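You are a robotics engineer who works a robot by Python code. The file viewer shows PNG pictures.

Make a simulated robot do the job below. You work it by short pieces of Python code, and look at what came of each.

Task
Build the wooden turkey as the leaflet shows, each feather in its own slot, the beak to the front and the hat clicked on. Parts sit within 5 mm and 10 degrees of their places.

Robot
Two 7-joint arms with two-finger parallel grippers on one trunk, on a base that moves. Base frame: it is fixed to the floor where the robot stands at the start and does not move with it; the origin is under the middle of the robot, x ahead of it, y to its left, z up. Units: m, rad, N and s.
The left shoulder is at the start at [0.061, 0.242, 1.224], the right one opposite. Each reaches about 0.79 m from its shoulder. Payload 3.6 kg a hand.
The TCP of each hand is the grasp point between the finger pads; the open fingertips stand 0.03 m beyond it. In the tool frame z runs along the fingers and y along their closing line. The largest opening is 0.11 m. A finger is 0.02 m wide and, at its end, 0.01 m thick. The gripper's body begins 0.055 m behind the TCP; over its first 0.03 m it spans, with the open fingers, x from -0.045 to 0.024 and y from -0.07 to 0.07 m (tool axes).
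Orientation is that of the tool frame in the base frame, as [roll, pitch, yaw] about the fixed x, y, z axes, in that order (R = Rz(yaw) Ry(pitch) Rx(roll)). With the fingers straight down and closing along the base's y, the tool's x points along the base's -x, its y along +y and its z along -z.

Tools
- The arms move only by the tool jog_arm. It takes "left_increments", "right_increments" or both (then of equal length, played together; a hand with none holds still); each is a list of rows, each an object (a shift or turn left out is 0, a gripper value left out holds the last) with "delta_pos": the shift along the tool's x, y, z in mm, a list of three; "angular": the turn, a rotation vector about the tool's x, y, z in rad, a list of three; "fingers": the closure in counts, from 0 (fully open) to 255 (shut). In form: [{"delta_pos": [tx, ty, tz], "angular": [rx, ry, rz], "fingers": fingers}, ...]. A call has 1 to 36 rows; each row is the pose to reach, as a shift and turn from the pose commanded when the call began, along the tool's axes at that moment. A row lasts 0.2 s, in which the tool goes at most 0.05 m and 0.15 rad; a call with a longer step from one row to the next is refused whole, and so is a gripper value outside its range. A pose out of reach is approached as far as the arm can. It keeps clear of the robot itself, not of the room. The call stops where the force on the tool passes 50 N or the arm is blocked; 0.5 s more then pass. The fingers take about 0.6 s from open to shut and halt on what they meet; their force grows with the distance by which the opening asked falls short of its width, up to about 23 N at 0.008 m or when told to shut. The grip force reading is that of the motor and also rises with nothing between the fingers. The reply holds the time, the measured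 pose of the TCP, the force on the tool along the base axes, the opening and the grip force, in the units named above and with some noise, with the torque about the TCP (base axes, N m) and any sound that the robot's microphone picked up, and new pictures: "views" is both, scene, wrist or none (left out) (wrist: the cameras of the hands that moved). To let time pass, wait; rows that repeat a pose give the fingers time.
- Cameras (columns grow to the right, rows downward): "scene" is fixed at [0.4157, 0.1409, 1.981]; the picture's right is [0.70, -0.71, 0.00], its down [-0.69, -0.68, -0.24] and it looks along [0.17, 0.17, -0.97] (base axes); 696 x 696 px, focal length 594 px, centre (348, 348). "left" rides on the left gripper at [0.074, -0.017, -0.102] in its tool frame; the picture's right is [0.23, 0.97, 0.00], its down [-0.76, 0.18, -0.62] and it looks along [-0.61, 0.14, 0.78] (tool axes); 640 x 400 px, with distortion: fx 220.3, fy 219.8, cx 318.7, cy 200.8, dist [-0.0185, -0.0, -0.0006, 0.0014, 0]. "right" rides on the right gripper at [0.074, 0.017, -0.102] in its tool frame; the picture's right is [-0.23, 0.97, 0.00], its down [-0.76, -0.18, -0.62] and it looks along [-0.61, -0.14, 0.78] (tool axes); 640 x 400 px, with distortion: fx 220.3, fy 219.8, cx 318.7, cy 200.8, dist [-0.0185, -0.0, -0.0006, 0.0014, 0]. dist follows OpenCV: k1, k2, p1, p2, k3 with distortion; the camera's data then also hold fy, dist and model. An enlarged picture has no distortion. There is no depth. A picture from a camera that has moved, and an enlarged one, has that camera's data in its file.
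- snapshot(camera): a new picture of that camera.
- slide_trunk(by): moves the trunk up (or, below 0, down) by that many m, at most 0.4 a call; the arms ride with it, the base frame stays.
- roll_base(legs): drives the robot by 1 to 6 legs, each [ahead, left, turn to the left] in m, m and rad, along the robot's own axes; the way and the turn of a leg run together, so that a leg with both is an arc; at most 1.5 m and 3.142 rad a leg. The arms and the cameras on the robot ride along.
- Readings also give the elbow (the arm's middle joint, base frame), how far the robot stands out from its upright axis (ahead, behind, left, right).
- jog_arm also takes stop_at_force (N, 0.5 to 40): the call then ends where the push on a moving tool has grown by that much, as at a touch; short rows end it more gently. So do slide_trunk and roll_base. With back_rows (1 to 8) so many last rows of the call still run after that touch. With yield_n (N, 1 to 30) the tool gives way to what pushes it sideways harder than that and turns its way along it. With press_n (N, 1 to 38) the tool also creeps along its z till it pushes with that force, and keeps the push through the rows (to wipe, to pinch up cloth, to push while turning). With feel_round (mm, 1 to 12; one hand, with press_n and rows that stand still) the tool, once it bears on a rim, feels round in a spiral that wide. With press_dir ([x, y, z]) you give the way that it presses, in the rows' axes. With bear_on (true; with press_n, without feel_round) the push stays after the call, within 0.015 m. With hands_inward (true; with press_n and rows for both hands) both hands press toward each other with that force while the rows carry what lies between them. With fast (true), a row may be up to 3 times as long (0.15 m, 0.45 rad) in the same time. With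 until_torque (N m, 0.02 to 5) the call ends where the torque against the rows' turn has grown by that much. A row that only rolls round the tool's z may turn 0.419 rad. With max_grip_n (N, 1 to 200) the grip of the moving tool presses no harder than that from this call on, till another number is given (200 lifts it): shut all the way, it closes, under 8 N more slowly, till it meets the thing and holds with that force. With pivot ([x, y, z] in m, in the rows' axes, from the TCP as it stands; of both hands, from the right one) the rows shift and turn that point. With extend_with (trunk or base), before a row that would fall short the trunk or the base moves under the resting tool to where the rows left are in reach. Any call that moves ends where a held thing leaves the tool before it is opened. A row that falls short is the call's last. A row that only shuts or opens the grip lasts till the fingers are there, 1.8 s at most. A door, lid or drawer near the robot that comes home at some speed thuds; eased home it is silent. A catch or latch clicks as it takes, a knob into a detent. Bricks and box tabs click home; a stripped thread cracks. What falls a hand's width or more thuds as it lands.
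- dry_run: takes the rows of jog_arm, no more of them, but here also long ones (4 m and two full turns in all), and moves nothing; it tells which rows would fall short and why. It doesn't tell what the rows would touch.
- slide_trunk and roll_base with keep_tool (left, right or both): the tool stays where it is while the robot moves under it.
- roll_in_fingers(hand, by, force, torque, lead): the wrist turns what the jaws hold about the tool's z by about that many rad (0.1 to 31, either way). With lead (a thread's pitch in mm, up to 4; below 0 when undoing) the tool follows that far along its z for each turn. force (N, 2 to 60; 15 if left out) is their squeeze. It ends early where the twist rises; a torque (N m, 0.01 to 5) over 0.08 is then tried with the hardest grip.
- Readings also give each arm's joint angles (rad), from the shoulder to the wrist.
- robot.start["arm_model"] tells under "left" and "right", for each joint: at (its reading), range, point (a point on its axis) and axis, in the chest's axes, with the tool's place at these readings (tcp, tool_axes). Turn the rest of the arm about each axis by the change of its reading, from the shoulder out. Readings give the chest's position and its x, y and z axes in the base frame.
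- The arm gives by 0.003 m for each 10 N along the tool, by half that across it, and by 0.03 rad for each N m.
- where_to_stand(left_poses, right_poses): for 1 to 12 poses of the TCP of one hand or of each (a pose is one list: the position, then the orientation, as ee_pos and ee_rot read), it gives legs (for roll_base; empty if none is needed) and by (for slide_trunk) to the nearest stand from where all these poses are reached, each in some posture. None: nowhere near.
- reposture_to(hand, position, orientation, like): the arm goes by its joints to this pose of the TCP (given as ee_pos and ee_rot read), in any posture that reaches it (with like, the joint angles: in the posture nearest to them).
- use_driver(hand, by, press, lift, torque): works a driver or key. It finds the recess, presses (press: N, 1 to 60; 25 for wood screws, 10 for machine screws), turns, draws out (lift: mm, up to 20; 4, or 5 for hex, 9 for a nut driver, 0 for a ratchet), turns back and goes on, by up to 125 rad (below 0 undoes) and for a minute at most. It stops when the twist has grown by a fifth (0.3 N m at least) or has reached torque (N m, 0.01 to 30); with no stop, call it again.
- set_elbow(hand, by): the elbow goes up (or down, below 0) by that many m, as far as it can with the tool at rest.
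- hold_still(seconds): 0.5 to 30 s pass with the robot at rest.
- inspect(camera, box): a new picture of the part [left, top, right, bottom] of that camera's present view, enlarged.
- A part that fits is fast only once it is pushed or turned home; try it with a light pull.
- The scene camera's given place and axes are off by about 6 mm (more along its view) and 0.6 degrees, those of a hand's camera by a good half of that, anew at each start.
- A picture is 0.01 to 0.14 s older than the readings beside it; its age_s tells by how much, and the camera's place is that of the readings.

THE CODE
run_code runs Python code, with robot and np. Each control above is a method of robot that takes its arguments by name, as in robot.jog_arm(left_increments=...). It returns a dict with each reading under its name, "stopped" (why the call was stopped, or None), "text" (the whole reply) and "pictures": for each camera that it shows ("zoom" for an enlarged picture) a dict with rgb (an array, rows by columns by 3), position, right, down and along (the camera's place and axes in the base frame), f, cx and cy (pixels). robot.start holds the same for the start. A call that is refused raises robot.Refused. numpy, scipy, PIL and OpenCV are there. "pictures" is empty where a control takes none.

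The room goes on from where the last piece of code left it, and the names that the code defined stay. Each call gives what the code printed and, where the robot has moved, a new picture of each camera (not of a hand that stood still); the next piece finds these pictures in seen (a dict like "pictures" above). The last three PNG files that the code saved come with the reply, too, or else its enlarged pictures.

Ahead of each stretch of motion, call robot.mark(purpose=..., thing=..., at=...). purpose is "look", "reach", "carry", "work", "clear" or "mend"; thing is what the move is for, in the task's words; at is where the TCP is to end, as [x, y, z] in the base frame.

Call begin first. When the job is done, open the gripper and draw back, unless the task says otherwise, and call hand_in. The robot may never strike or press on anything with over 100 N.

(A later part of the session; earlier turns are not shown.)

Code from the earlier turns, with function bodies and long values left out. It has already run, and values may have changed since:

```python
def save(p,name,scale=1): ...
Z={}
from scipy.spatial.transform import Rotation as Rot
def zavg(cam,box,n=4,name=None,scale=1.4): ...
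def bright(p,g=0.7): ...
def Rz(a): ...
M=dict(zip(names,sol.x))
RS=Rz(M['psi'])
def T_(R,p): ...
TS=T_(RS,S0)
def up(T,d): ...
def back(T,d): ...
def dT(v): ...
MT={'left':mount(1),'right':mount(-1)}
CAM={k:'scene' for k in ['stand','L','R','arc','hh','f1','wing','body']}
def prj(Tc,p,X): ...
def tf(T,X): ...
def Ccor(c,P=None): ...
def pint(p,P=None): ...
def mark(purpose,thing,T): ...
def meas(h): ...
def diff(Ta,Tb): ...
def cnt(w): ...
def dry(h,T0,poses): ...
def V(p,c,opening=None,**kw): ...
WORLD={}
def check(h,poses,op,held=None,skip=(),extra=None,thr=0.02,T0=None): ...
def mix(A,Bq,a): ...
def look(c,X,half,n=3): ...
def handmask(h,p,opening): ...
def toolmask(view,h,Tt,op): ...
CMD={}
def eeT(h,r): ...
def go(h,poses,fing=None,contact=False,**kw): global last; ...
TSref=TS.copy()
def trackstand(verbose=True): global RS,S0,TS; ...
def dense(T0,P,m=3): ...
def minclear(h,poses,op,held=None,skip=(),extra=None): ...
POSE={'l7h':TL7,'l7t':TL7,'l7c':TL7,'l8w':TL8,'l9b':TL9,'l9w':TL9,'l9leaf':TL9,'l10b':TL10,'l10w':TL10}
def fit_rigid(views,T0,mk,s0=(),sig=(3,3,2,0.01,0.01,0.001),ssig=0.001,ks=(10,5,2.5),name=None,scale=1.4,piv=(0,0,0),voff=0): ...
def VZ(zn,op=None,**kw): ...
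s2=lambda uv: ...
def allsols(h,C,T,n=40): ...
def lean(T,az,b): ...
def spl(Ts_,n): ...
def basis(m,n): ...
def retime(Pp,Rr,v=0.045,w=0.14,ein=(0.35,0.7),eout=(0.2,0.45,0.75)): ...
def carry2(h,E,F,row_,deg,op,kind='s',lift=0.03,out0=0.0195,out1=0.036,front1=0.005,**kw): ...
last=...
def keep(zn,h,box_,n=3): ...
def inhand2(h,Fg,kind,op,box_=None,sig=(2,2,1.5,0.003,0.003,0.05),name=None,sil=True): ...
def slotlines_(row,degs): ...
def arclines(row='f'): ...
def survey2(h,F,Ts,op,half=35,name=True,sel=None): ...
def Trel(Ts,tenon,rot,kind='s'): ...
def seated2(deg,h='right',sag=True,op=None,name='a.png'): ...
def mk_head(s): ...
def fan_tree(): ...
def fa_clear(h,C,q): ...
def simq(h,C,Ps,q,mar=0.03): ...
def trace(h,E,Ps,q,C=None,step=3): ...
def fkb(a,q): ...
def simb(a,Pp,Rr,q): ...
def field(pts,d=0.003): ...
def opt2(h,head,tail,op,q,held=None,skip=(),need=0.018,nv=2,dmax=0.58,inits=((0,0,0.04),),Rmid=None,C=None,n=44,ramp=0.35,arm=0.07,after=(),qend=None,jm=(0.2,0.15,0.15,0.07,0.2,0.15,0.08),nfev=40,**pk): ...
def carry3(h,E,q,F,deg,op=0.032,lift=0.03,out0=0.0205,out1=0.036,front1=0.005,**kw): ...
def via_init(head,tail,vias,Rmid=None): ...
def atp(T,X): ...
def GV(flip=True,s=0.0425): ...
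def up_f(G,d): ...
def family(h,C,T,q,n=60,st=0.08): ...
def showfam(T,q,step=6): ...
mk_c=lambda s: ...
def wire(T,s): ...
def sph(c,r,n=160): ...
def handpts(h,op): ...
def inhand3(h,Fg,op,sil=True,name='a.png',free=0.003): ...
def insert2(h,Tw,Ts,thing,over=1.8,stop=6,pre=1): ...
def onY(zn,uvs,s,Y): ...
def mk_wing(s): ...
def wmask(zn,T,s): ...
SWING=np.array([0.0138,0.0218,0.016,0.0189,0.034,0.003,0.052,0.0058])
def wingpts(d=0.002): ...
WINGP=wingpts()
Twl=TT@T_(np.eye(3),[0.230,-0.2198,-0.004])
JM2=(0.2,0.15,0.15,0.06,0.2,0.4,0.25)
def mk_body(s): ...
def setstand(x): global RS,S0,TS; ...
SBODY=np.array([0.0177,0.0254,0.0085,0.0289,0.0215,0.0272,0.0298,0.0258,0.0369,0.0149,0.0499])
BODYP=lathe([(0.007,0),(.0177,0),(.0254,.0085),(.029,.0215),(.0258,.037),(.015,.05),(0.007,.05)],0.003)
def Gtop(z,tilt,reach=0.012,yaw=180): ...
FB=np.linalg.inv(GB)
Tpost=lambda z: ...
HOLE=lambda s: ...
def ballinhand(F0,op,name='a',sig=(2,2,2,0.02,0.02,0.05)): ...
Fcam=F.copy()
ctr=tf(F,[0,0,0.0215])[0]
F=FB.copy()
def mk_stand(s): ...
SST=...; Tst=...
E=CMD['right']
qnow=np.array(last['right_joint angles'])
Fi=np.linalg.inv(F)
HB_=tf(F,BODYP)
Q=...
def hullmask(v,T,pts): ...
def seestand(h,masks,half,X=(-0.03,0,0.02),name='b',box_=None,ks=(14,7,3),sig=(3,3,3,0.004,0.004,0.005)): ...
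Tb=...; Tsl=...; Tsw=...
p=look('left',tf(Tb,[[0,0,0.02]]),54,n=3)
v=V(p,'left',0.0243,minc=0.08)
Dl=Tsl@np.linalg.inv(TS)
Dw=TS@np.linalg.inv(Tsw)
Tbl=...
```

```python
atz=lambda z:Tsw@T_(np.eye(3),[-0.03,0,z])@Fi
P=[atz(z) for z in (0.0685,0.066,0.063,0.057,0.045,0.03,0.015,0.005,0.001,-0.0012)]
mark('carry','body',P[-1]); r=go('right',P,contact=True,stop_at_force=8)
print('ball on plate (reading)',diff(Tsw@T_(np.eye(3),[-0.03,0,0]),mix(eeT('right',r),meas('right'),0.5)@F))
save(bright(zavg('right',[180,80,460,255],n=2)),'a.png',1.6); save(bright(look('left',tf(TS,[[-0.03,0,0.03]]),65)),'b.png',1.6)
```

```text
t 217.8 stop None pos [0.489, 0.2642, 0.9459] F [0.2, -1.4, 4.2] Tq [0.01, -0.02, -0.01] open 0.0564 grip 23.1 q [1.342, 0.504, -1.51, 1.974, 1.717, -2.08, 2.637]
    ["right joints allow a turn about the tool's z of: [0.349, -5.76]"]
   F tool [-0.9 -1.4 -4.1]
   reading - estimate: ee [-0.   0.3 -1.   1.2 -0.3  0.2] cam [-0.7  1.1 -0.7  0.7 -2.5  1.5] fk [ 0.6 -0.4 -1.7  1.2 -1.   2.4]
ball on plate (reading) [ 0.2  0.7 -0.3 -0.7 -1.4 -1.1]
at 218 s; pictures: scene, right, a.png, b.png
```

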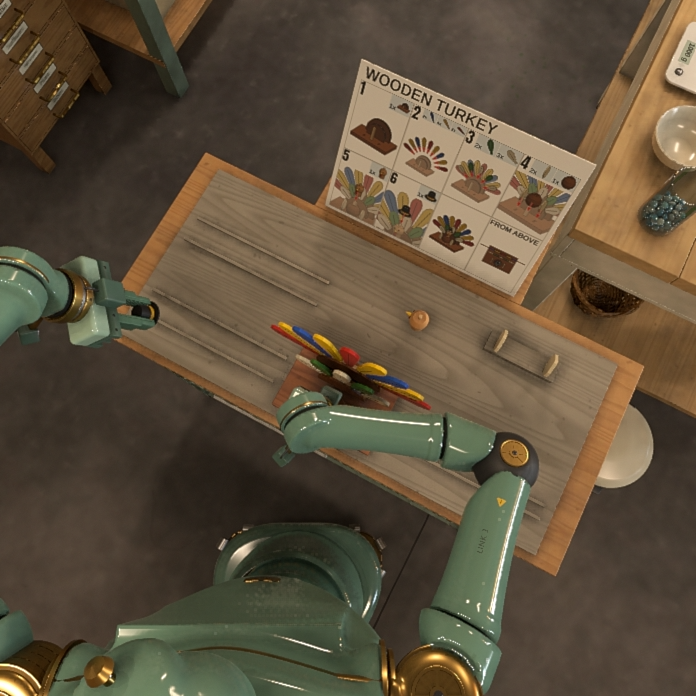

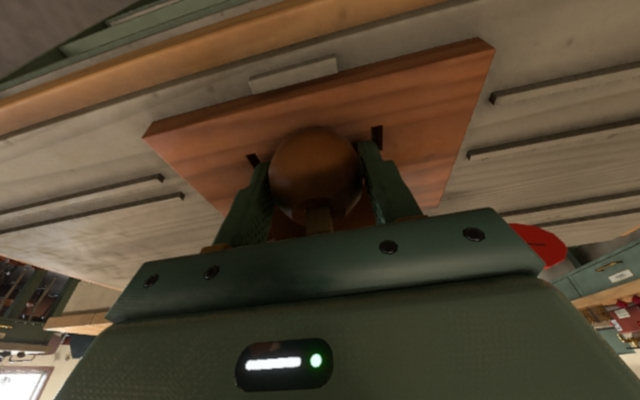

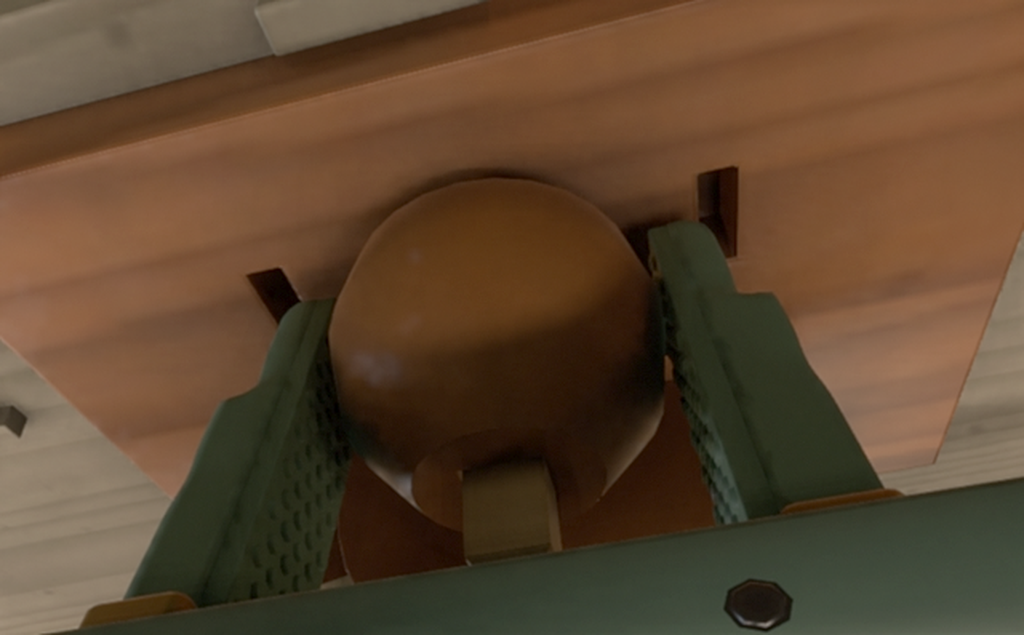

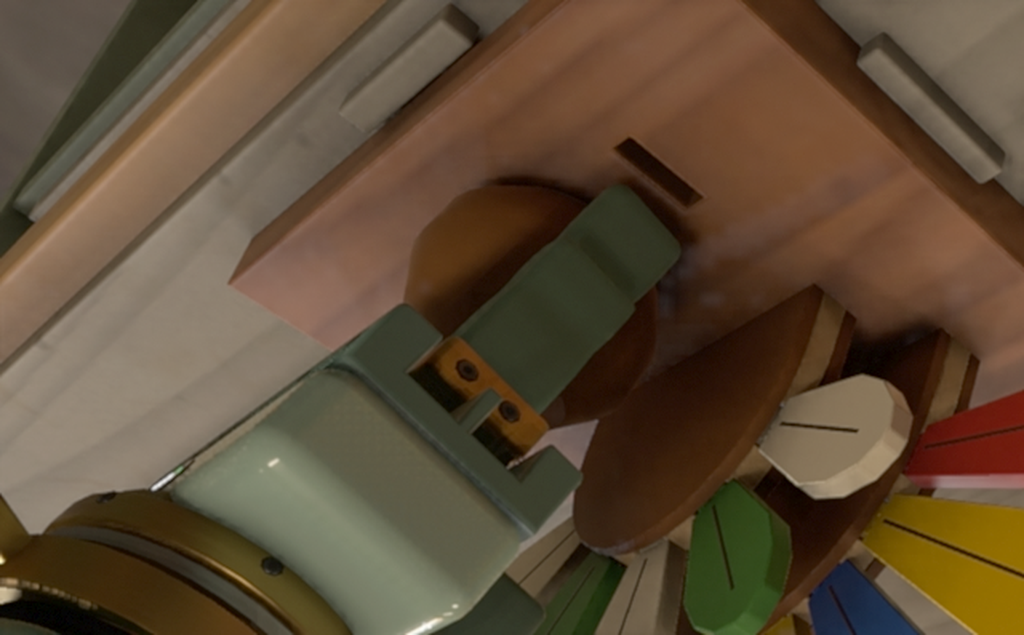

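```python
E=CMD['right'].copy(); P=[E,back(E,0.004),back(E,0.016),back(E,0.034),back(E,0.048)]
WORLD['inbody']=tf(Tpost(0),BODYP); check('right',P,0.070,thr=0.012)
mark('clear','body',P[-1]); r=go('right',P,{0:cnt(0.070)})
Tsw,v=seestand('right',[(Tpost(0),BODYP)],0,box_=[200,50,440,200])
Tbn,_=fit_rigid([v|{'masks':handmask('right',v['p'],0.07)}],Tsw@T_(np.eye(3),[-0.03,0,0]),lambda s:mk_body(SBODY),(),sig=(1,1,2,0.003,0.003,0.001),ks=(8,4),piv=(0,0,0.0215)); print('ball on stand',diff(Tsw@T_(np.eye(3),[-0.03,0,0]),Tbn))
GW=Gtop(0.0415,15,reach=0.0); FW=np.linalg.inv(GW)
Twing=lambda sg,z:TS@T_(np.eye(3),[-0.03,sg*0.042,z])
for op in(0.006,0.012): check('right',[Twing(1,0)@GW,Twing(-1,0)@GW],op,thr=0.03)
E=CMD['right']; qnow=np.array(last['right_joint angles']); Tg=Twl@GW
P=opt2('right',[E,back(E,0.02)],[back(Tg,0.045),Tg],0.03,qnow,inits=[((-0.08,-0.07,0.0),(-0.05,-0.05,0.0)),((0,0.0,0.12),(0,0.0,0.12))],jm=JM2,need=0.02,skip=['wl'])
qe=trace('right',E,P,qnow,step=2); check('right',dense(E,P,2),0.022,thr=0.015); check('right',dense(E,P[:4],2),0.07,thr=0.015)
Q=opt2('right',[Tg,up(Tg,0.045)],[Twing(1,0.07)@GW,Twing(1,0.017)@GW],0.006,qe,held=tf(FW,WINGP),skip=['wl'],inits=[((-0.06,-0.08,0.0),(-0.1,-0.1,0.03)),((0,0.0,0.14),(0,0.0,0.14))],jm=(0.2,0.15,0.15,0.06,0.2,0.4,0.15),need=0.02,after=[Twing(1,0)@GW])
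trace('right',Tg,Q+[Twing(1,0)@GW],qe,step=2); check('right',dense(Tg,Q,2),0.006,held=tf(FW,WINGP),skip=['wl'],thr=0.015)
dry('right',E,P+Q+[Twing(1,0)@GW])
```

```text
clear(5 rows) 0:fing-inbody 5 | 1:fing-inbody 5 | 2:fing-inbody 5 | 3:fing-inbody 9
t 220.3 stop None pos [0.4775, 0.2609, 0.9905] F [-0.6, 0.2, 0.5] Tq [-0.01, 0.04, 0.0] open 0.0704 grip 0.1 q [1.48, 0.497, -1.525, 2.044, 1.887, -2.133, 2.744]
    ["right joints allow a turn about the tool's z of: [0.349, -5.934]"]
   F tool [ 0.4  0.4 -0.6]
   reading - estimate: ee [-0.   0.4  0.6  1.3  1.6  0.3] cam [-0.1  1.5  0.2  0.3 -1.7  2.6] fk [ 0.4 -0.2 -1.1  0.5 -1.7  2.5]
fit d [ 0.06 -1.02  0.54  0.34  1.4   2.65] sd [0.25 0.08 0.26 2.2  3.53 3.3 ] shape [] voff [] n [82] mad [0.23]
fit d [ 0.37 -0.21  0.05 -0.36 -0.18  0.  ] sd [0.2  0.09 0.27 3.02 2.98 1.  ] shape [] voff [] n [125] mad [0.55]
ball on stand [ 0.4 -0.2  0.  -0.4 -0.2  0. ]
clear(2 rows) 0:fing-inbody 4,body-inf0 28 | 1:fing-inbody 4,body-inf0 28
clear(2 rows) 0:fing-inbody 2,body-inf0 28 | 1:fing-inbody 2,body-inf0 28
opt 18.9 rows 10.5 L 0.450 turn 0.11 wrist 0.296..0.486 short 0.0012 arm 0.142 margins [1.43 0.9  1.04 0.2  0.88 0.72 0.25] qend [ 1.27  1.   -1.19  1.46  1.66 -1.7   1.44]
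opt 20.5 rows 11.1 L 0.484 turn 0.20 wrist 0.348..0.486 short 0.0028 arm 0.142 margins [1.27 0.9  1.04 0.41 0.65 0.67 0.25] qend [ 1.21  0.98 -1.09  1.46  1.64 -1.75  1.45]
rows 13 err 0.0000 margin [1.43 0.9  1.05 0.2  0.89 0.72 0.25] arm axis to fan 0.156 max step 0.19
   [-0.049 -0.001  0.095] [ 1.52  0.5  -1.52  2.06  1.94 -2.14  2.76] elbow [ 0.01 -0.27  0.27] fan 0.156
   [-0.029 -0.059  0.113] [ 1.51  0.72 -1.45  2.2   1.98 -2.13  2.64] elbow [ 0.01 -0.34  0.28] fan 0.173
   [-0.005 -0.142  0.112] [ 1.44  1.02 -1.37  2.31  1.95 -2.08  2.43] elbow [-0.02 -0.43  0.28] fan 0.181
   [ 0.052 -0.205  0.111] [ 1.36  1.22 -1.27  2.2   1.89 -1.96  2.07] elbow [-0.05 -0.49  0.28] fan 0.185
   [ 0.136 -0.219  0.108] [ 1.34  1.17 -1.22  1.89  1.82 -1.88  1.77] elbow [-0.05 -0.47  0.28] fan 0.190
   [ 0.207 -0.22   0.086] [ 1.31  1.04 -1.19  1.56  1.72 -1.78  1.52] elbow [-0.03 -0.44  0.26] fan 0.202
   [ 0.222 -0.221  0.063] [ 1.27  1.   -1.19  1.46  1.66 -1.7   1.44] elbow [-0.03 -0.43  0.25] fan 0.198
clear(26 rows) 0:fing-post 4 | 1:fing-post 5 | 2:fing-post 11 | 22:fing-wl 10 | 23:fing-wl 8 | 24:fing-wl 8 | 25:fing-wl 8
clear(8 rows) 
opt 121.5 rows 12.2 L 0.515 turn 0.01 wrist 0.275..0.486 short 0.0190 arm 0.120 margins [1.34 0.77 1.09 0.12 0.73 0.65 0.22] qend [ 1.41  0.37 -1.48  1.86  1.83 -2.15  2.67]
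opt 26.5 rows 14.2 L 0.624 turn 0.19 wrist 0.400..0.486 short 0.0030 arm 0.126 margins [1.04 0.78 0.97 0.63 0.53 0.64 0.34] qend [ 1.52  0.38 -1.59  1.86  1.82 -2.01  2.64]
rows 18 err 0.0000 margin [1.04 0.78 0.98 0.63 0.53 0.64 0.34] arm axis to fan 0.129 max step 0.14
   [ 0.221 -0.219  0.078] [ 1.3   1.01 -1.18  1.48  1.7  -1.75  1.46] elbow [-0.03 -0.43  0.26] fan 0.205
   [ 0.198 -0.193  0.141] [ 1.44  1.   -1.19  1.59  1.85 -1.95  1.66] elbow [-0.02 -0.43  0.28] fan 0.223
   [ 0.155 -0.143  0.198] [ 1.6   0.93 -1.25  1.71  2.04 -2.12  1.93] elbow [-0.01 -0.4   0.31] fan 0.235
   [ 0.106 -0.087  0.241] [ 1.75  0.81 -1.32  1.78  2.2  -2.21  2.18] elbow [ 0.   -0.37  0.34] fan 0.253
   [ 0.054 -0.027  0.276] [ 1.88  0.65 -1.37  1.79  2.31 -2.22  2.38] elbow [ 0.01 -0.32  0.37] fan 0.274
   [-0.003  0.031  0.268] [ 1.92  0.46 -1.43  1.8   2.31 -2.17  2.55] elbow [ 0.   -0.26  0.39] fan 0.268
   [-0.027  0.041  0.187] [ 1.78  0.41 -1.51  1.87  2.15 -2.11  2.65] elbow [ 0.01 -0.24  0.35] fan 0.211
   [-0.036  0.042  0.112] [ 1.62  0.38 -1.57  1.88  1.96 -2.06  2.67] elbow [ 0.   -0.23  0.3 ] fan 0.158
   [-0.037  0.042  0.084] [ 1.55  0.38 -1.58  1.87  1.88 -2.03  2.65] elbow [ 0.   -0.23  0.28] fan 0.141
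   [-0.037  0.042  0.067] [ 1.51  0.38 -1.59  1.86  1.82 -2.01  2.64] elbow [ 0.   -0.23  0.27] fan 0.129
clear(34 rows) 0:held-holder 1,held-table 8 | 1:held-holder 2 | 29:held-inbody 12 | 30:held-inbody 10 | 31:held-inbody 10 | 32:held-plate 8 | 33:fing-inbody 15,held-plate 4
dry 31 every row is in reach
at 220 s; pictures: scene, right, b0.png
```

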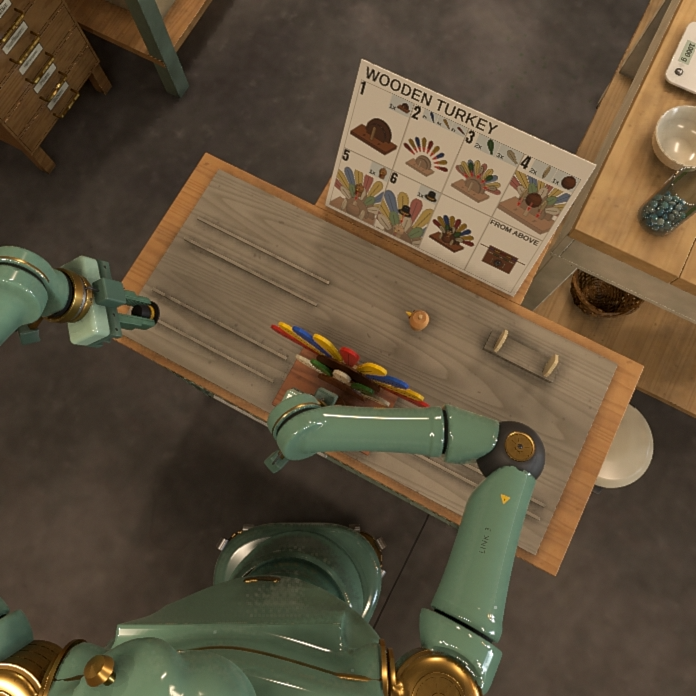

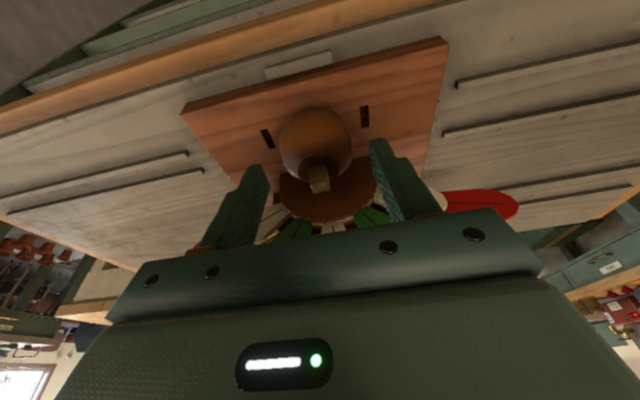

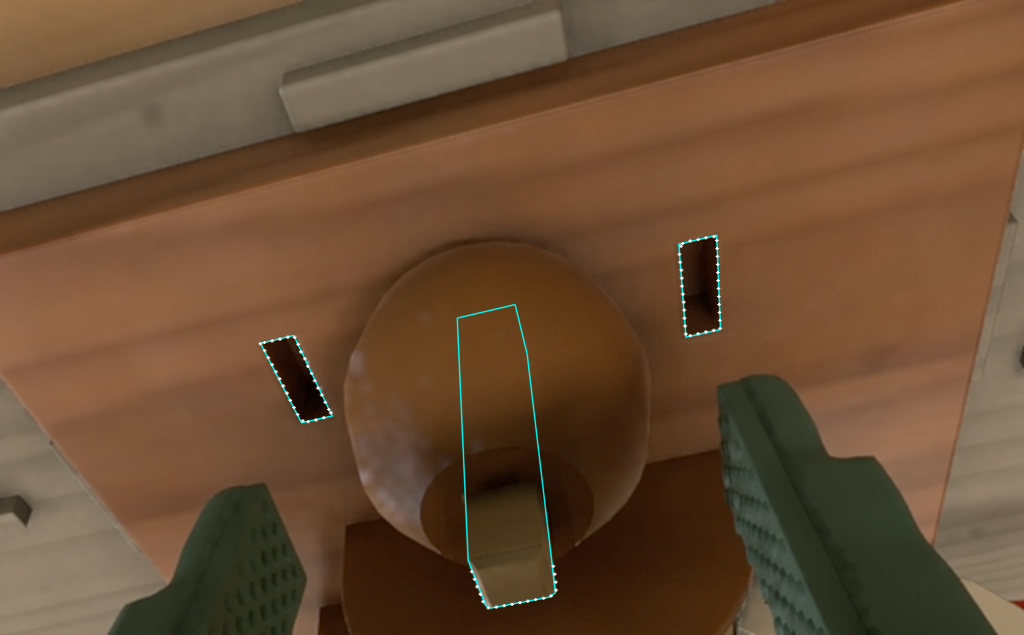

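```python
mark('reach','wing',Tg); r=go('right',P,{4:cnt(0.022)})
BOXW=[225,85,405,197]
def wingfit(F0,op,name='a',sig=(2,2,1.5,0.01,0.01,0.02),tenon=None,box_=None):
    p=zavg('right',box_ or BOXW,n=3); v=V(p,'right',op,minc=0.08); v['Tc']=MT['right']@Ccor('right')
    F,_=fit_rigid([v],F0,lambda s:mk_wing(SWING),(),sig=sig,ks=(12,6,3),name=name,scale=1.8,piv=(0,0,0.04)); print('vs plan',diff(FW,F)); return F
F0=wingfit(np.linalg.inv(CMD['right'])@Twl,0.022); print('to grasp',diff(CMD['right'],CMD['right']@F0@GW))
```

```text
t 223.4 stop None pos [0.7973, 0.1293, 0.9729] F [0.1, 0.2, 0.3] Tq [-0.03, 0.01, 0.03] open 0.0223 grip 0.1 q [1.281, 1.005, -1.203, 1.468, 1.663, -1.698, 1.445]
    ["right joints allow a turn about the tool's z of: [1.571, -4.363]"]
   F tool [-0.2  0.2 -0.2]
   reading - estimate: ee [ 1.3  0.3  0.5  3.1  1.1 -1.5] cam [-0.4  0.5  0.8  2.9 -2.6 -1.3] fk [ 0.8  0.   0.2  3.8 -1.9  0.4]
fit d [ 1.97 -0.66  0.63  1.23  3.06  7.2 ] sd [0.76 0.15 0.79 2.51 9.6  2.94] shape [] voff [] n [110] mad [0.19]
vs plan [ 1.9 -0.6  0.8  1.3  2.4  6.7]
to grasp [-2.2 -0.7 -0.3 -3.   2.4 -6.2]
at 223 s; pictures: scene, right, a0.png
```

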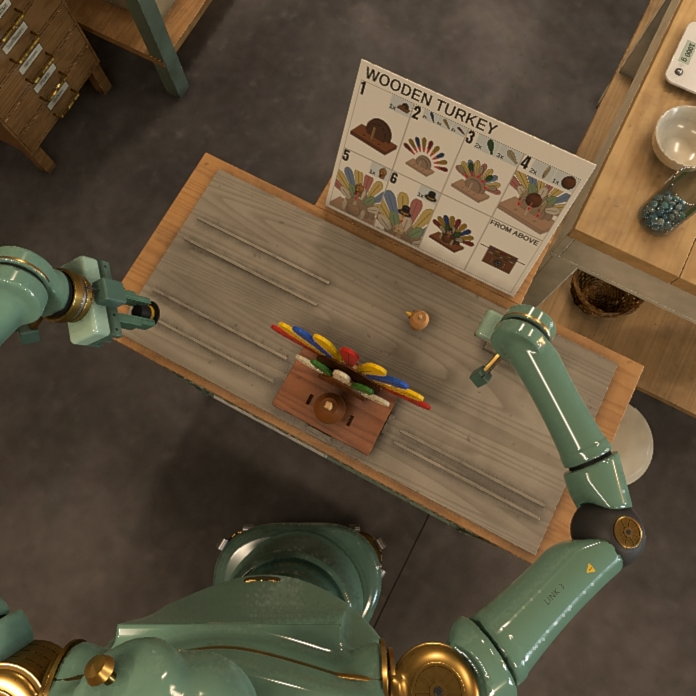

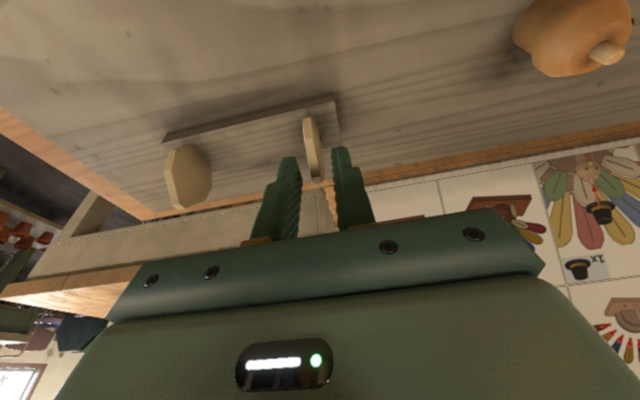

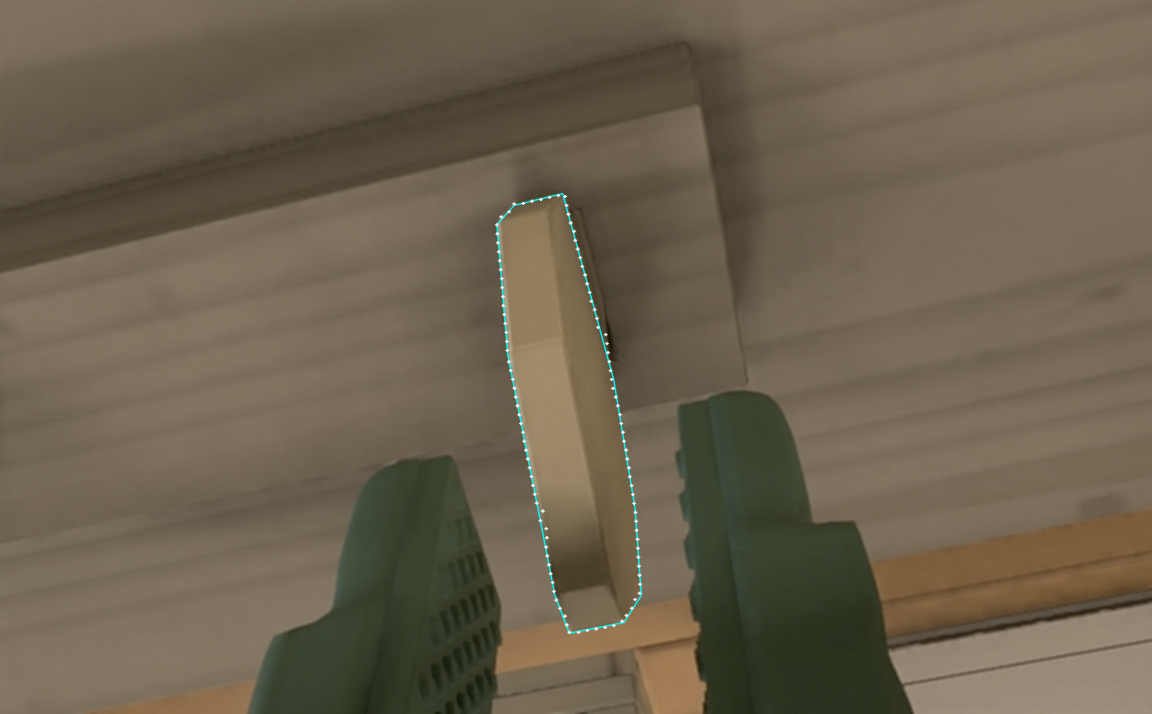

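```python
keep('r11w','right',[130,125,250,225]); keep('r11h','right',[490,0,640,94])
Tw0=CMD['right']@F0; Tg=T_(CMD['right'][:3,:3],(Tw0@GW)[:3,3])
r=go('right',[Tg,Tg],{1:255},contact=True); del WORLD['wl']
Fcam=wingfit(np.linalg.inv(CMD['right'])@Tw0,r['right_opening'],sig=(1,1,0.7,0.01,0.004,0.02)); F=Fcam.copy()
Z['st2']=look('scene',tf(TS,[[-0.03,0,0.015]]),40,n=4); CAM['st2']='scene'
v=VZ('st2',minc=0.06); v['masks']=[hullmask(v,Tpost(0),BODYP)]
Tst,_=fit_rigid([v],TS,lambda s:mk_stand(SST),(),sig=(1,1,0.05,0.0005,0.0005,0.01),ks=(9,5,3)); print('stand',diff(TSref,Tst)); d=diff(TSref,Tst); setstand([d[0],d[1],d[5]])
E=CMD['right']; qnow=np.array(last['right_joint angles']); Fi=np.linalg.inv(F); HW=tf(F,WINGP)
Q=opt2('right',[E,up(E,0.05)],[Twing(1,0.075)@Fi,Twing(1,0.0175)@Fi],0.006,qnow,held=HW,nv=3,n=50,inits=[((-0.02,-0.08,0.0),(-0.12,-0.1,0.02),(-0.08,-0.05,0.05)),((0,0.0,0.1),(0,0.0,0.15),(0,0.0,0.1))],jm=(0.2,0.15,0.15,0.06,0.2,0.4,0.15),need=0.018,after=[Twing(1,0)@Fi])
trace('right',E,Q+[Twing(1,0)@Fi],qnow,step=2); check('right',dense(E,Q,2),0.006,held=HW,thr=0.016); ok=dry('right',E,Q+[Twing(1,0)@Fi])
```

```text
t 224.0 stop None pos [0.7986, 0.1292, 0.975] F [0.0, -0.1, 0.5] Tq [-0.02, -0.01, -0.01] open 0.005 grip 23.5 q [1.286, 1.002, -1.201, 1.461, 1.667, -1.702, 1.44]
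    ["right joints allow a turn about the tool's z of: [1.571, -4.363]"]
   F tool [-0.1 -0.1 -0.5]
   reading - estimate: ee [ 1.8  0.5 -1.   3.1 -0.9 -1.5] cam [ 0.1  1.2  0.3  2.3 -2.1 -0.2] fk [ 0.8  1.1 -1.4  2.3 -2.2 -0.7]
fit d [ 0.28 -0.46  0.18  8.35 -0.31  0.87] sd [0.45 0.17 0.73 3.89 3.98 5.36] shape [] voff [] n [61] mad [0.19]
vs plan [0.1 0.  0.2 9.6 2.1 7.6]
fit d [0.04 0.05 0.   0.03 0.01 0.17] sd [0.06 0.06 0.05 0.5  0.5  1.49] shape [] voff [] n [106] mad [0.25]
stand [ 1.1  1.   0.   0.   0.  -0. ]
opt 24.2 rows 12.7 L 0.549 turn 0.21 wrist 0.314..0.487 short 0.0036 arm 0.123 margins [1.29 0.77 1.02 0.27 0.67 0.72 0.29] qend [ 1.47  0.37 -1.55  1.85  1.84 -2.08  2.67]
opt 26.1 rows 13.8 L 0.604 turn 0.04 wrist 0.401..0.487 short 0.0038 arm 0.126 margins [1.02 0.77 0.97 0.63 0.46 0.58 0.32] qend [ 1.52  0.37 -1.59  1.85  1.83 -2.02  2.65]
rows 16 err 0.0000 margin [1.29 0.77 1.02 0.28 0.67 0.72 0.29] arm axis to fan 0.123 max step 0.17
   [ 0.223 -0.221  0.079] [ 1.31  1.01 -1.2   1.47  1.7  -1.74  1.45] elbow [-0.03 -0.43  0.26] fan 0.207
   [ 0.172 -0.202  0.122] [ 1.4   1.07 -1.22  1.72  1.84 -1.91  1.71] elbow [-0.03 -0.45  0.28] fan 0.202
   [ 0.088 -0.182  0.141] [ 1.47  1.12 -1.28  2.03  1.99 -2.04  2.04] elbow [-0.03 -0.46  0.29] fan 0.196
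   [ 0.012 -0.149  0.16 ] [ 1.59  1.05 -1.36  2.24  2.17 -2.13  2.38] elbow [-0.02 -0.44  0.31] fan 0.212
   [-0.021 -0.068  0.165] [ 1.66  0.77 -1.42  2.17  2.18 -2.14  2.6 ] elbow [ 0.01 -0.35  0.32] fan 0.208
   [-0.035  0.019  0.163] [ 1.67  0.48 -1.46  1.97  2.11 -2.13  2.68] elbow [ 0.01 -0.26  0.32] fan 0.193
   [-0.037  0.043  0.113] [ 1.59  0.37 -1.53  1.88  1.98 -2.13  2.71] elbow [ 0.   -0.23  0.29] fan 0.152
   [-0.037  0.043  0.084] [ 1.52  0.37 -1.54  1.86  1.89 -2.1   2.69] elbow [ 0.   -0.23  0.27] fan 0.134
   [-0.037  0.043  0.067] [ 1.47  0.37 -1.54  1.85  1.84 -2.08  2.67] elbow [-0.   -0.23  0.25] fan 0.123
clear(30 rows) 0:held-holder 0,held-table 9 | 1:held-holder 3 | 12:held-in-72 10 | 13:held-in-54 11 | 17:held-inf-30 16 | 25:held-inbody 13 | 26:held-inbody 11 | 27:held-inbody 10 | 28:held-plate 9 | 29:fing-inbody 15,held-plate 5
dry 16 every row is in reach
at 224 s; pictures: scene, right, a0.png
```

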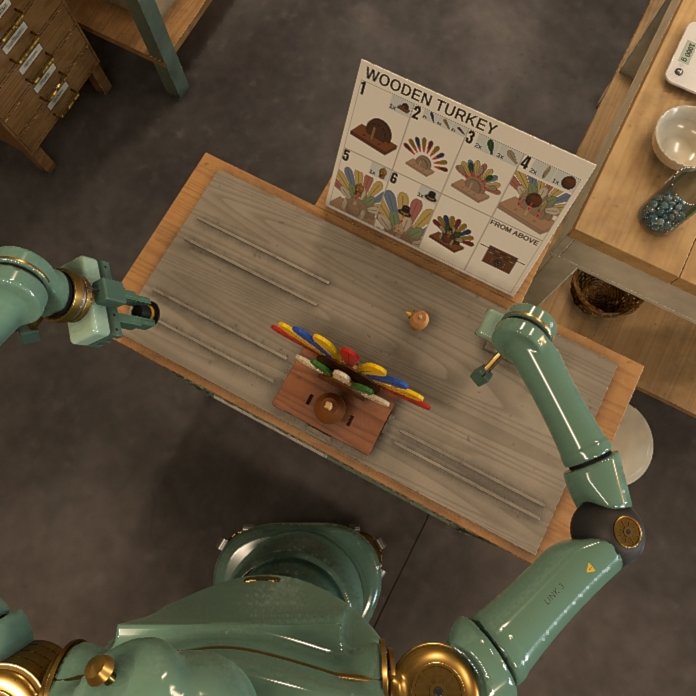

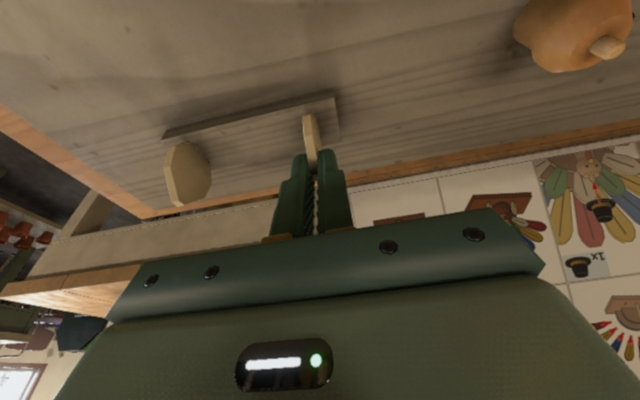

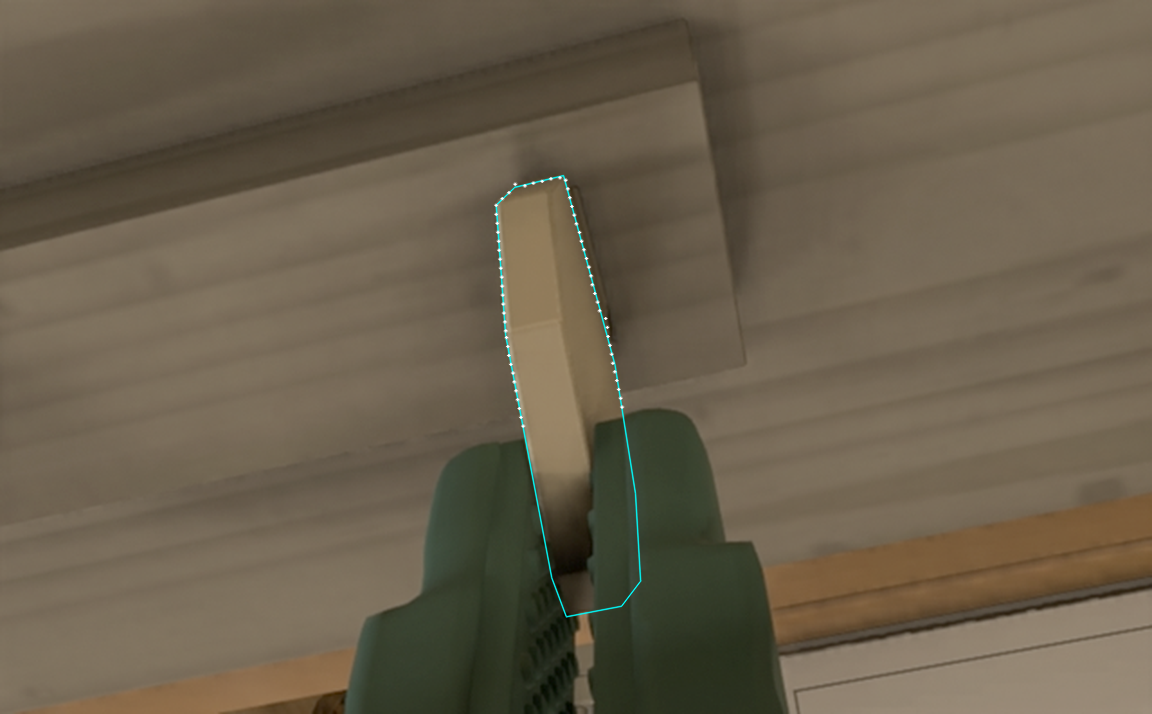

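```python
Q=opt2('right',[E,up(E,0.012),up(E,0.04)],[Twing(1,0.075)@Fi,Twing(1,0.0175)@Fi],0.006,qnow,held=HW,nv=3,n=80,inits=[((-0.02,-0.08,0.0),(-0.12,-0.1,0.02),(-0.08,-0.05,0.05))],jm=(0.2,0.15,0.15,0.06,0.2,0.4,0.15),need=0.022,ramp=0.15,after=[Twing(1,0)@Fi],ein=(0.25,0.5,0.8))
trace('right',E,Q+[Twing(1,0)@Fi],qnow,step=0); print([diff(E,T)[:3].round(1).tolist() for T in Q[:3]],[ (RS.T@(T[:3,3]-E[:3,3])*1000).round(1).tolist() for T in Q[:3]])
cl=minclear('right',dense(E,Q,3),0.006,held=HW); print((cl*1000).round().astype(int).tolist()); ok=dry('right',E,Q+[Twing(1,0)@Fi])
if ok and cl[12:-14].min()>0.016:
    mark('carry','wing',Q[-1]); r=go('right',Q)
    Tw=CMD['right']@F
    Tsw,v=seestand('right',[(Tpost(0),BODYP),(Tw,WINGP)],0,box_=[150,60,400,216]); print('wrist: wing on slot',diff(Tsw@T_(np.eye(3),[-0.03,0.042,0]),Tw))
    F2=wingfit(F,0.005,sig=(1,1,0.7,0.01,0.01,0.02))
    save(bright(look('left',tf(TS,[[-0.03,0.042,0.025]]),54)),'c.png',1.8)
```

```text
opt 23.1 rows 12.5 L 0.535 turn 0.15 wrist 0.315..0.487 short 0.0027 arm 0.123 margins [1.23 0.77 1.02 0.28 0.6  0.69 0.29] qend [ 1.47  0.37 -1.55  1.85  1.84 -2.08  2.67]
rows 16 err 0.0000 margin [1.24 0.77 1.03 0.28 0.6  0.68 0.29] arm axis to fan 0.123 max step 0.18
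[[-2.9, -0.0, -10.8], [-5.9, 1.0, -32.5], [18.3, 12.5, -55.7]] [[-0.0, 0.0, 11.2], [-2.6, 1.0, 32.9], [-32.0, 12.5, 49.1]]
[1, 1, 1, 6, 13, 21, 26, 30, 30, 30, 30, 30, 30, 30, 30, 30, 30, 26, 22, 22, 22, 14, 16, 24, 24, 28, 30, 25, 22, 23, 26, 20, 21, 18, 13, 19, 15, 10, 10, 9, 9, 10, 10, 8, 5]
dry 16 every row is in reach
at 224 s; pictures: scene
```

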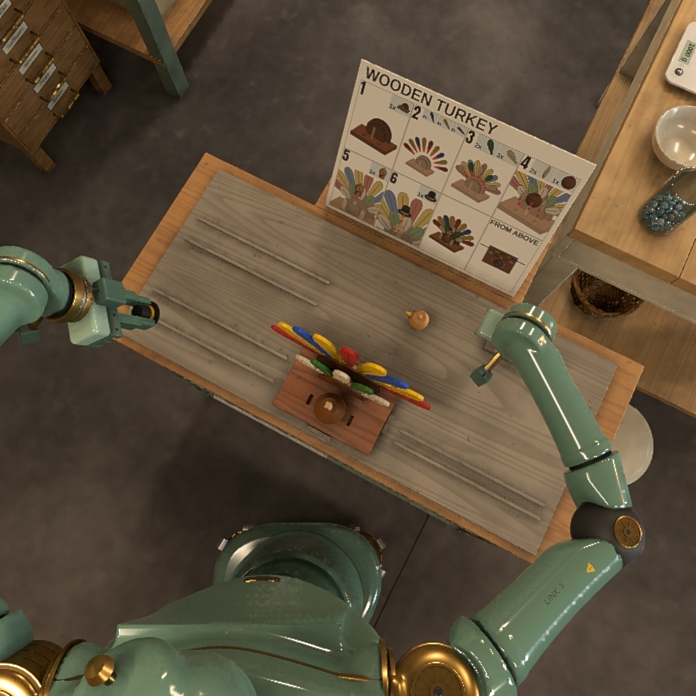

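```python
Q0=Q; n=len(Q)
bump=np.interp(np.arange(n),[1,5,7,10,13],[0,0.012,0.012,0.010,0])
Q=[up(T,b) for T,b in zip(Q0,bump)]
steps=[np.linalg.norm(a[:3,3]-b[:3,3]) for a,b in zip([E]+Q[:-1],Q)]; print(np.round(steps,3))
if max(steps)>0.0495:
    D=[E]+Q; Q=retime(np.array([T[:3,3] for T in D]),Rot.from_matrix([T[:3,:3] for T in D]),ein=(0.25,0.5,0.8))
cl=minclear('right',dense(E,Q,3),0.006,held=HW); print((cl*1000).round().astype(int).tolist()); ok=dry('right',E,Q+[Twing(1,0)@Fi])
print([ (RS.T@(T[:3,3]-E[:3,3])*1000).round(1).tolist() for T in Q[:3]])
if ok and cl[12:-17].min()>0.017 and cl[-17:-2].min()>0.0085:
    mark('carry','wing',Q[-1]); r=go('right',Q)
    Tw=CMD['right']@F
    Tsw,v=seestand('right',[(Tpost(0),BODYP),(Tw,WINGP)],0,box_=[150,60,400,216]); print('wrist: wing on slot',diff(Tsw@T_(np.eye(3),[-0.03,0.042,0]),Tw))
    F2=wingfit(F,0.005,sig=(1,1,0.7,0.01,0.01,0.02))
    save(bright(look('left',tf(TS,[[-0.03,0.042,0.025]]),54)),'c.png',1.8)
```

```text
[0.011 0.022 0.037 0.046 0.046 0.046 0.045 0.044 0.045 0.045 0.045 0.046 0.037 0.023 0.009]
[1, 1, 1, 6, 13, 21, 27, 30, 30, 30, 30, 30, 30, 30, 30, 30, 30, 30, 30, 27, 22, 17, 22, 29, 24, 28, 30, 28, 25, 27, 30, 25, 23, 22, 19, 22, 18, 13, 11, 10, 9, 10, 10, 8, 5]
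dry 16 every row is in reach
[[-0.0, 0.0, 11.2], [-2.6, 1.0, 32.9], [-32.0, 12.5, 52.1]]
at 224 s; pictures: scene
```

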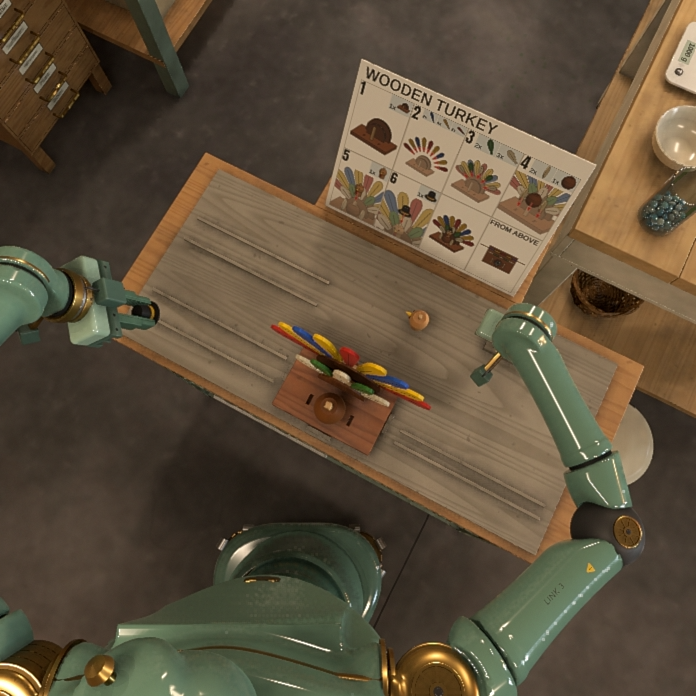

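```python
Q=[T_(np.eye(3),-RS[:,1]*b)@T for T,b in zip(Q,np.interp(np.arange(n),[2,6,7,12],[0,0.005,0.005,0]))]
cl=minclear('right',dense(E,Q,3),0.006,held=HW); print((cl*1000).round().astype(int).tolist()); ok=dry('right',E,Q+[Twing(1,0)@Fi])
if ok and cl[12:-12].min()>0.017:
    mark('carry','wing',Q[-1]); r=go('right',Q)
    Tw=CMD['right']@F
    Tsw,v=seestand('right',[(Tpost(0),BODYP),(Tw,WINGP)],0,box_=[150,60,400,216]); print('wrist: wing on slot',diff(Tsw@T_(np.eye(3),[-0.03,0.042,0]),Tw))
    F2=wingfit(F,0.005,sig=(1,1,0.7,0.01,0.01,0.02))
    save(bright(look('left',tf(TS,[[-0.03,0.042,0.025]]),54)),'c.png',1.8)
```

```text
[1, 1, 1, 6, 13, 21, 27, 30, 30, 30, 30, 30, 30, 30, 30, 30, 30, 30, 30, 30, 27, 20, 23, 30, 26, 28, 30, 30, 26, 27, 30, 26, 23, 22, 19, 21, 18, 13, 11, 10, 9, 10, 10, 8, 5]
dry 16 every row is in reach
t 227.4 stop None pos [0.473, 0.3058, 0.993] F [0.2, 0.4, 0.0] Tq [0.01, -0.02, 0.01] open 0.005 grip 23.1 q [1.51, 0.368, -1.532, 1.864, 1.892, -2.114, 2.693]
    ["right joints allow a turn about the tool's z of: [0.349, -5.934]"]
   F tool [-0.3  0.3  0.1]
   reading - estimate: ee [ 0.4  0.8  1.8  0.9 -3.6  0.5] cam [-1.2  1.5  1.4  0.4 -2.2  1.4] fk [ 0.3  0.7 -0.3 -0.6 -2.6  2. ]
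fit d [-0.54 -0.67  1.35  0.01  2.46  2.58] sd [0.41 0.35 0.55 2.09 5.21 3.73] shape [] voff [] n [50] mad [0.13]
wrist: wing on slot [ 0.9  1.  15.9  0.1 -2.9 -3. ]
fit d [ -1.69  -0.39   0.01  26.77 -77.08 -16.06] sd [ 0.68  0.28  0.69  7.87 19.14 12.02] shape [] voff [] n [60] mad [1.38]
vs plan [  1.5   0.7   0.3  36.7 -74.8  -8.9]
at 227 s; pictures: scene, right, b0.png, a0.png, c.png
```

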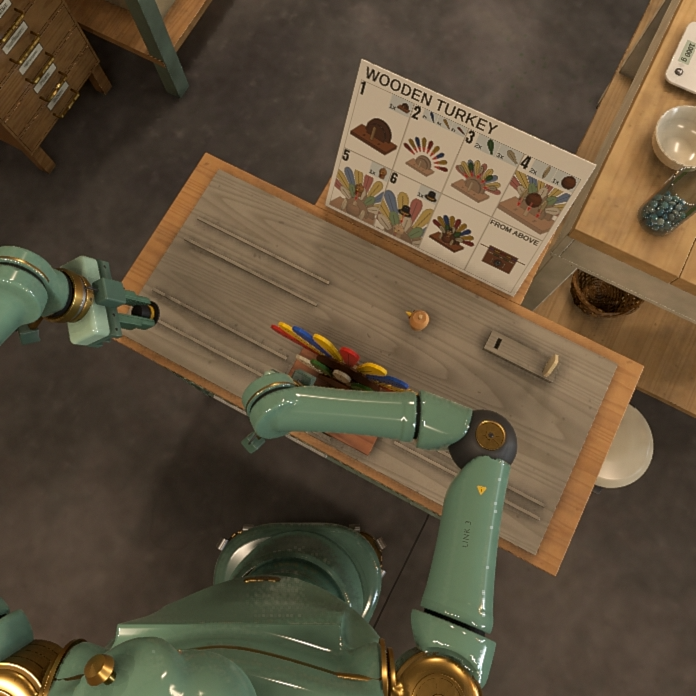

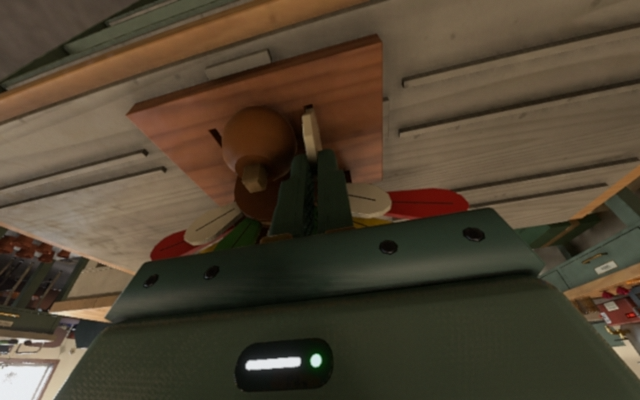

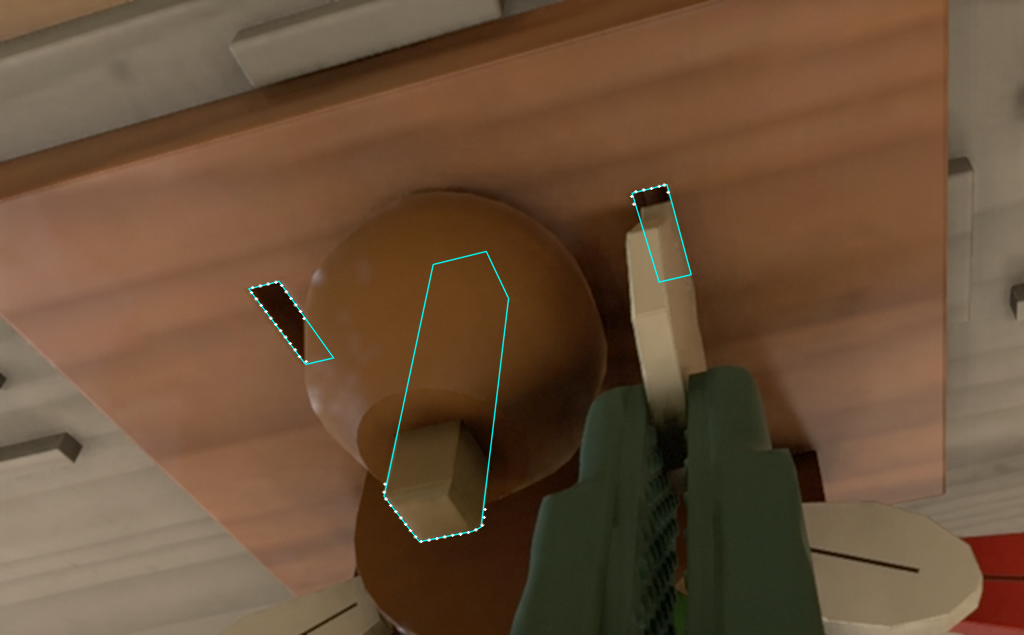

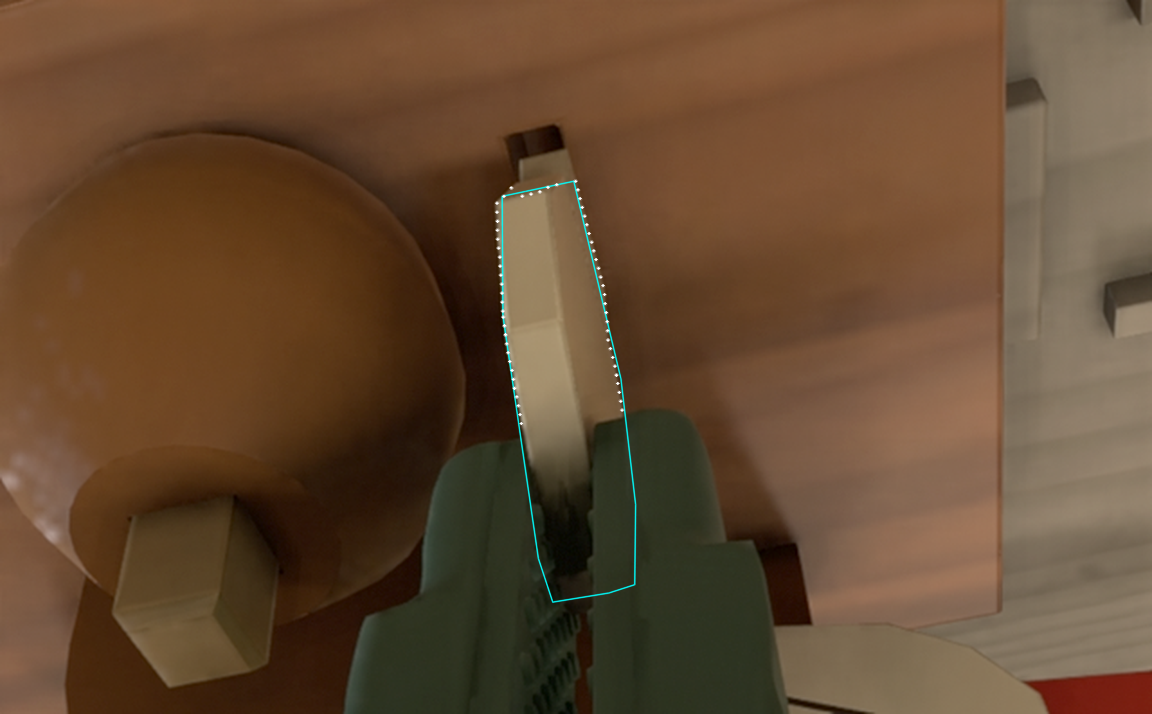

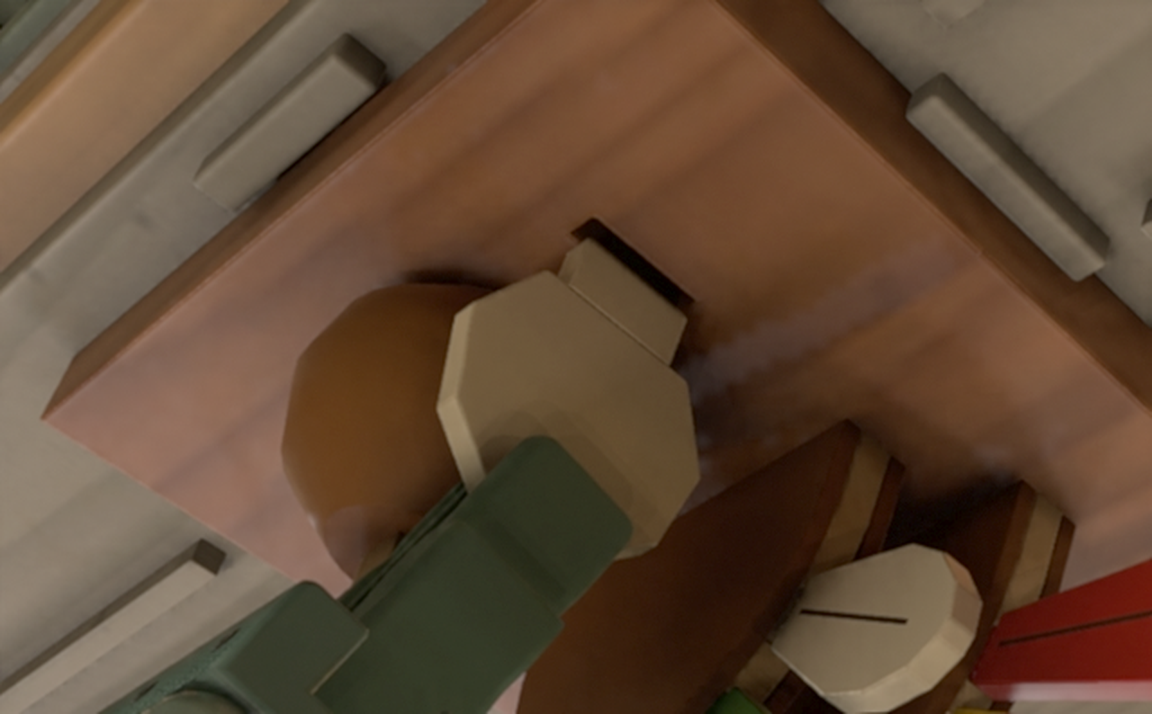

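```python
def mk_wing2(s):
    tw,tl,tt=s
    return [(mk_wing(SWING)[0][0],[1]),(np.array([[a*(tw-c),b*(tt/2-c),z] for a in(-1,1) for b in(-1,1) for c,z in((0,0),(0,-tl+0.0012),(0.0006,-tl))]),[0])]
def standview(h,p,Tsx,op,minc=0.08):
    v=V(p,h,op,minc=minc); v['Tc']=TS@np.linalg.inv(Tsx)@CMD[h]@MT[h]@Ccor(h); return v
slotrect=lambda sg:tf(TS,[[-0.03+a*SST[2],sg*SST[1]+b*SST[3],0] for a,b in((1,1),(1,-1),(-1,-1),(-1,1),(1,1))])
DL=Tsl@np.linalg.inv(TSref@dT(np.r_[1.05,0.9,0,0,0,-0.2]/1000)); Tsl=DL@TS
Dw=TS@np.linalg.inv(Tsw)
vr=standview('right',zavg('right',[255,90,362,157],n=3),Tsw,0.005); vl=standview('left',look('left',tf(TS,[[-0.03,0.042,0.02]]),54),Tsl,0.0243); toolmask(vl,'right',Dw@CMD['right'],0.005)
vr['extra']=vl['extra']=[slotrect(1)]
Twm,STEN=fit_rigid([vr,vl],Dw@CMD['right']@F,mk_wing2,[0.01,0.012,0.0058],sig=(1.5,1,1.5,0.006,0.01,0.008),ssig=np.array([0.001,0.002,0.0002]),ks=(12,6,3),name='a',scale=1.8,piv=(0,0,0.04))
print('wing on slot',diff(Twing(1,0),Twm))
```

```text
fit d [-1.41  0.33  1.79 -3.27  0.74 -2.63] sd [0.13 0.06 0.15 1.89 4.17 2.22] shape [10.04 12.33  5.92] voff [] n [108, 80] mad [0.11, 0.13]
wing on slot [-0.6  1.2 17.7 -3.2 -2.1 -5.6]
at 227 s; pictures: a0.png, a1.png
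```

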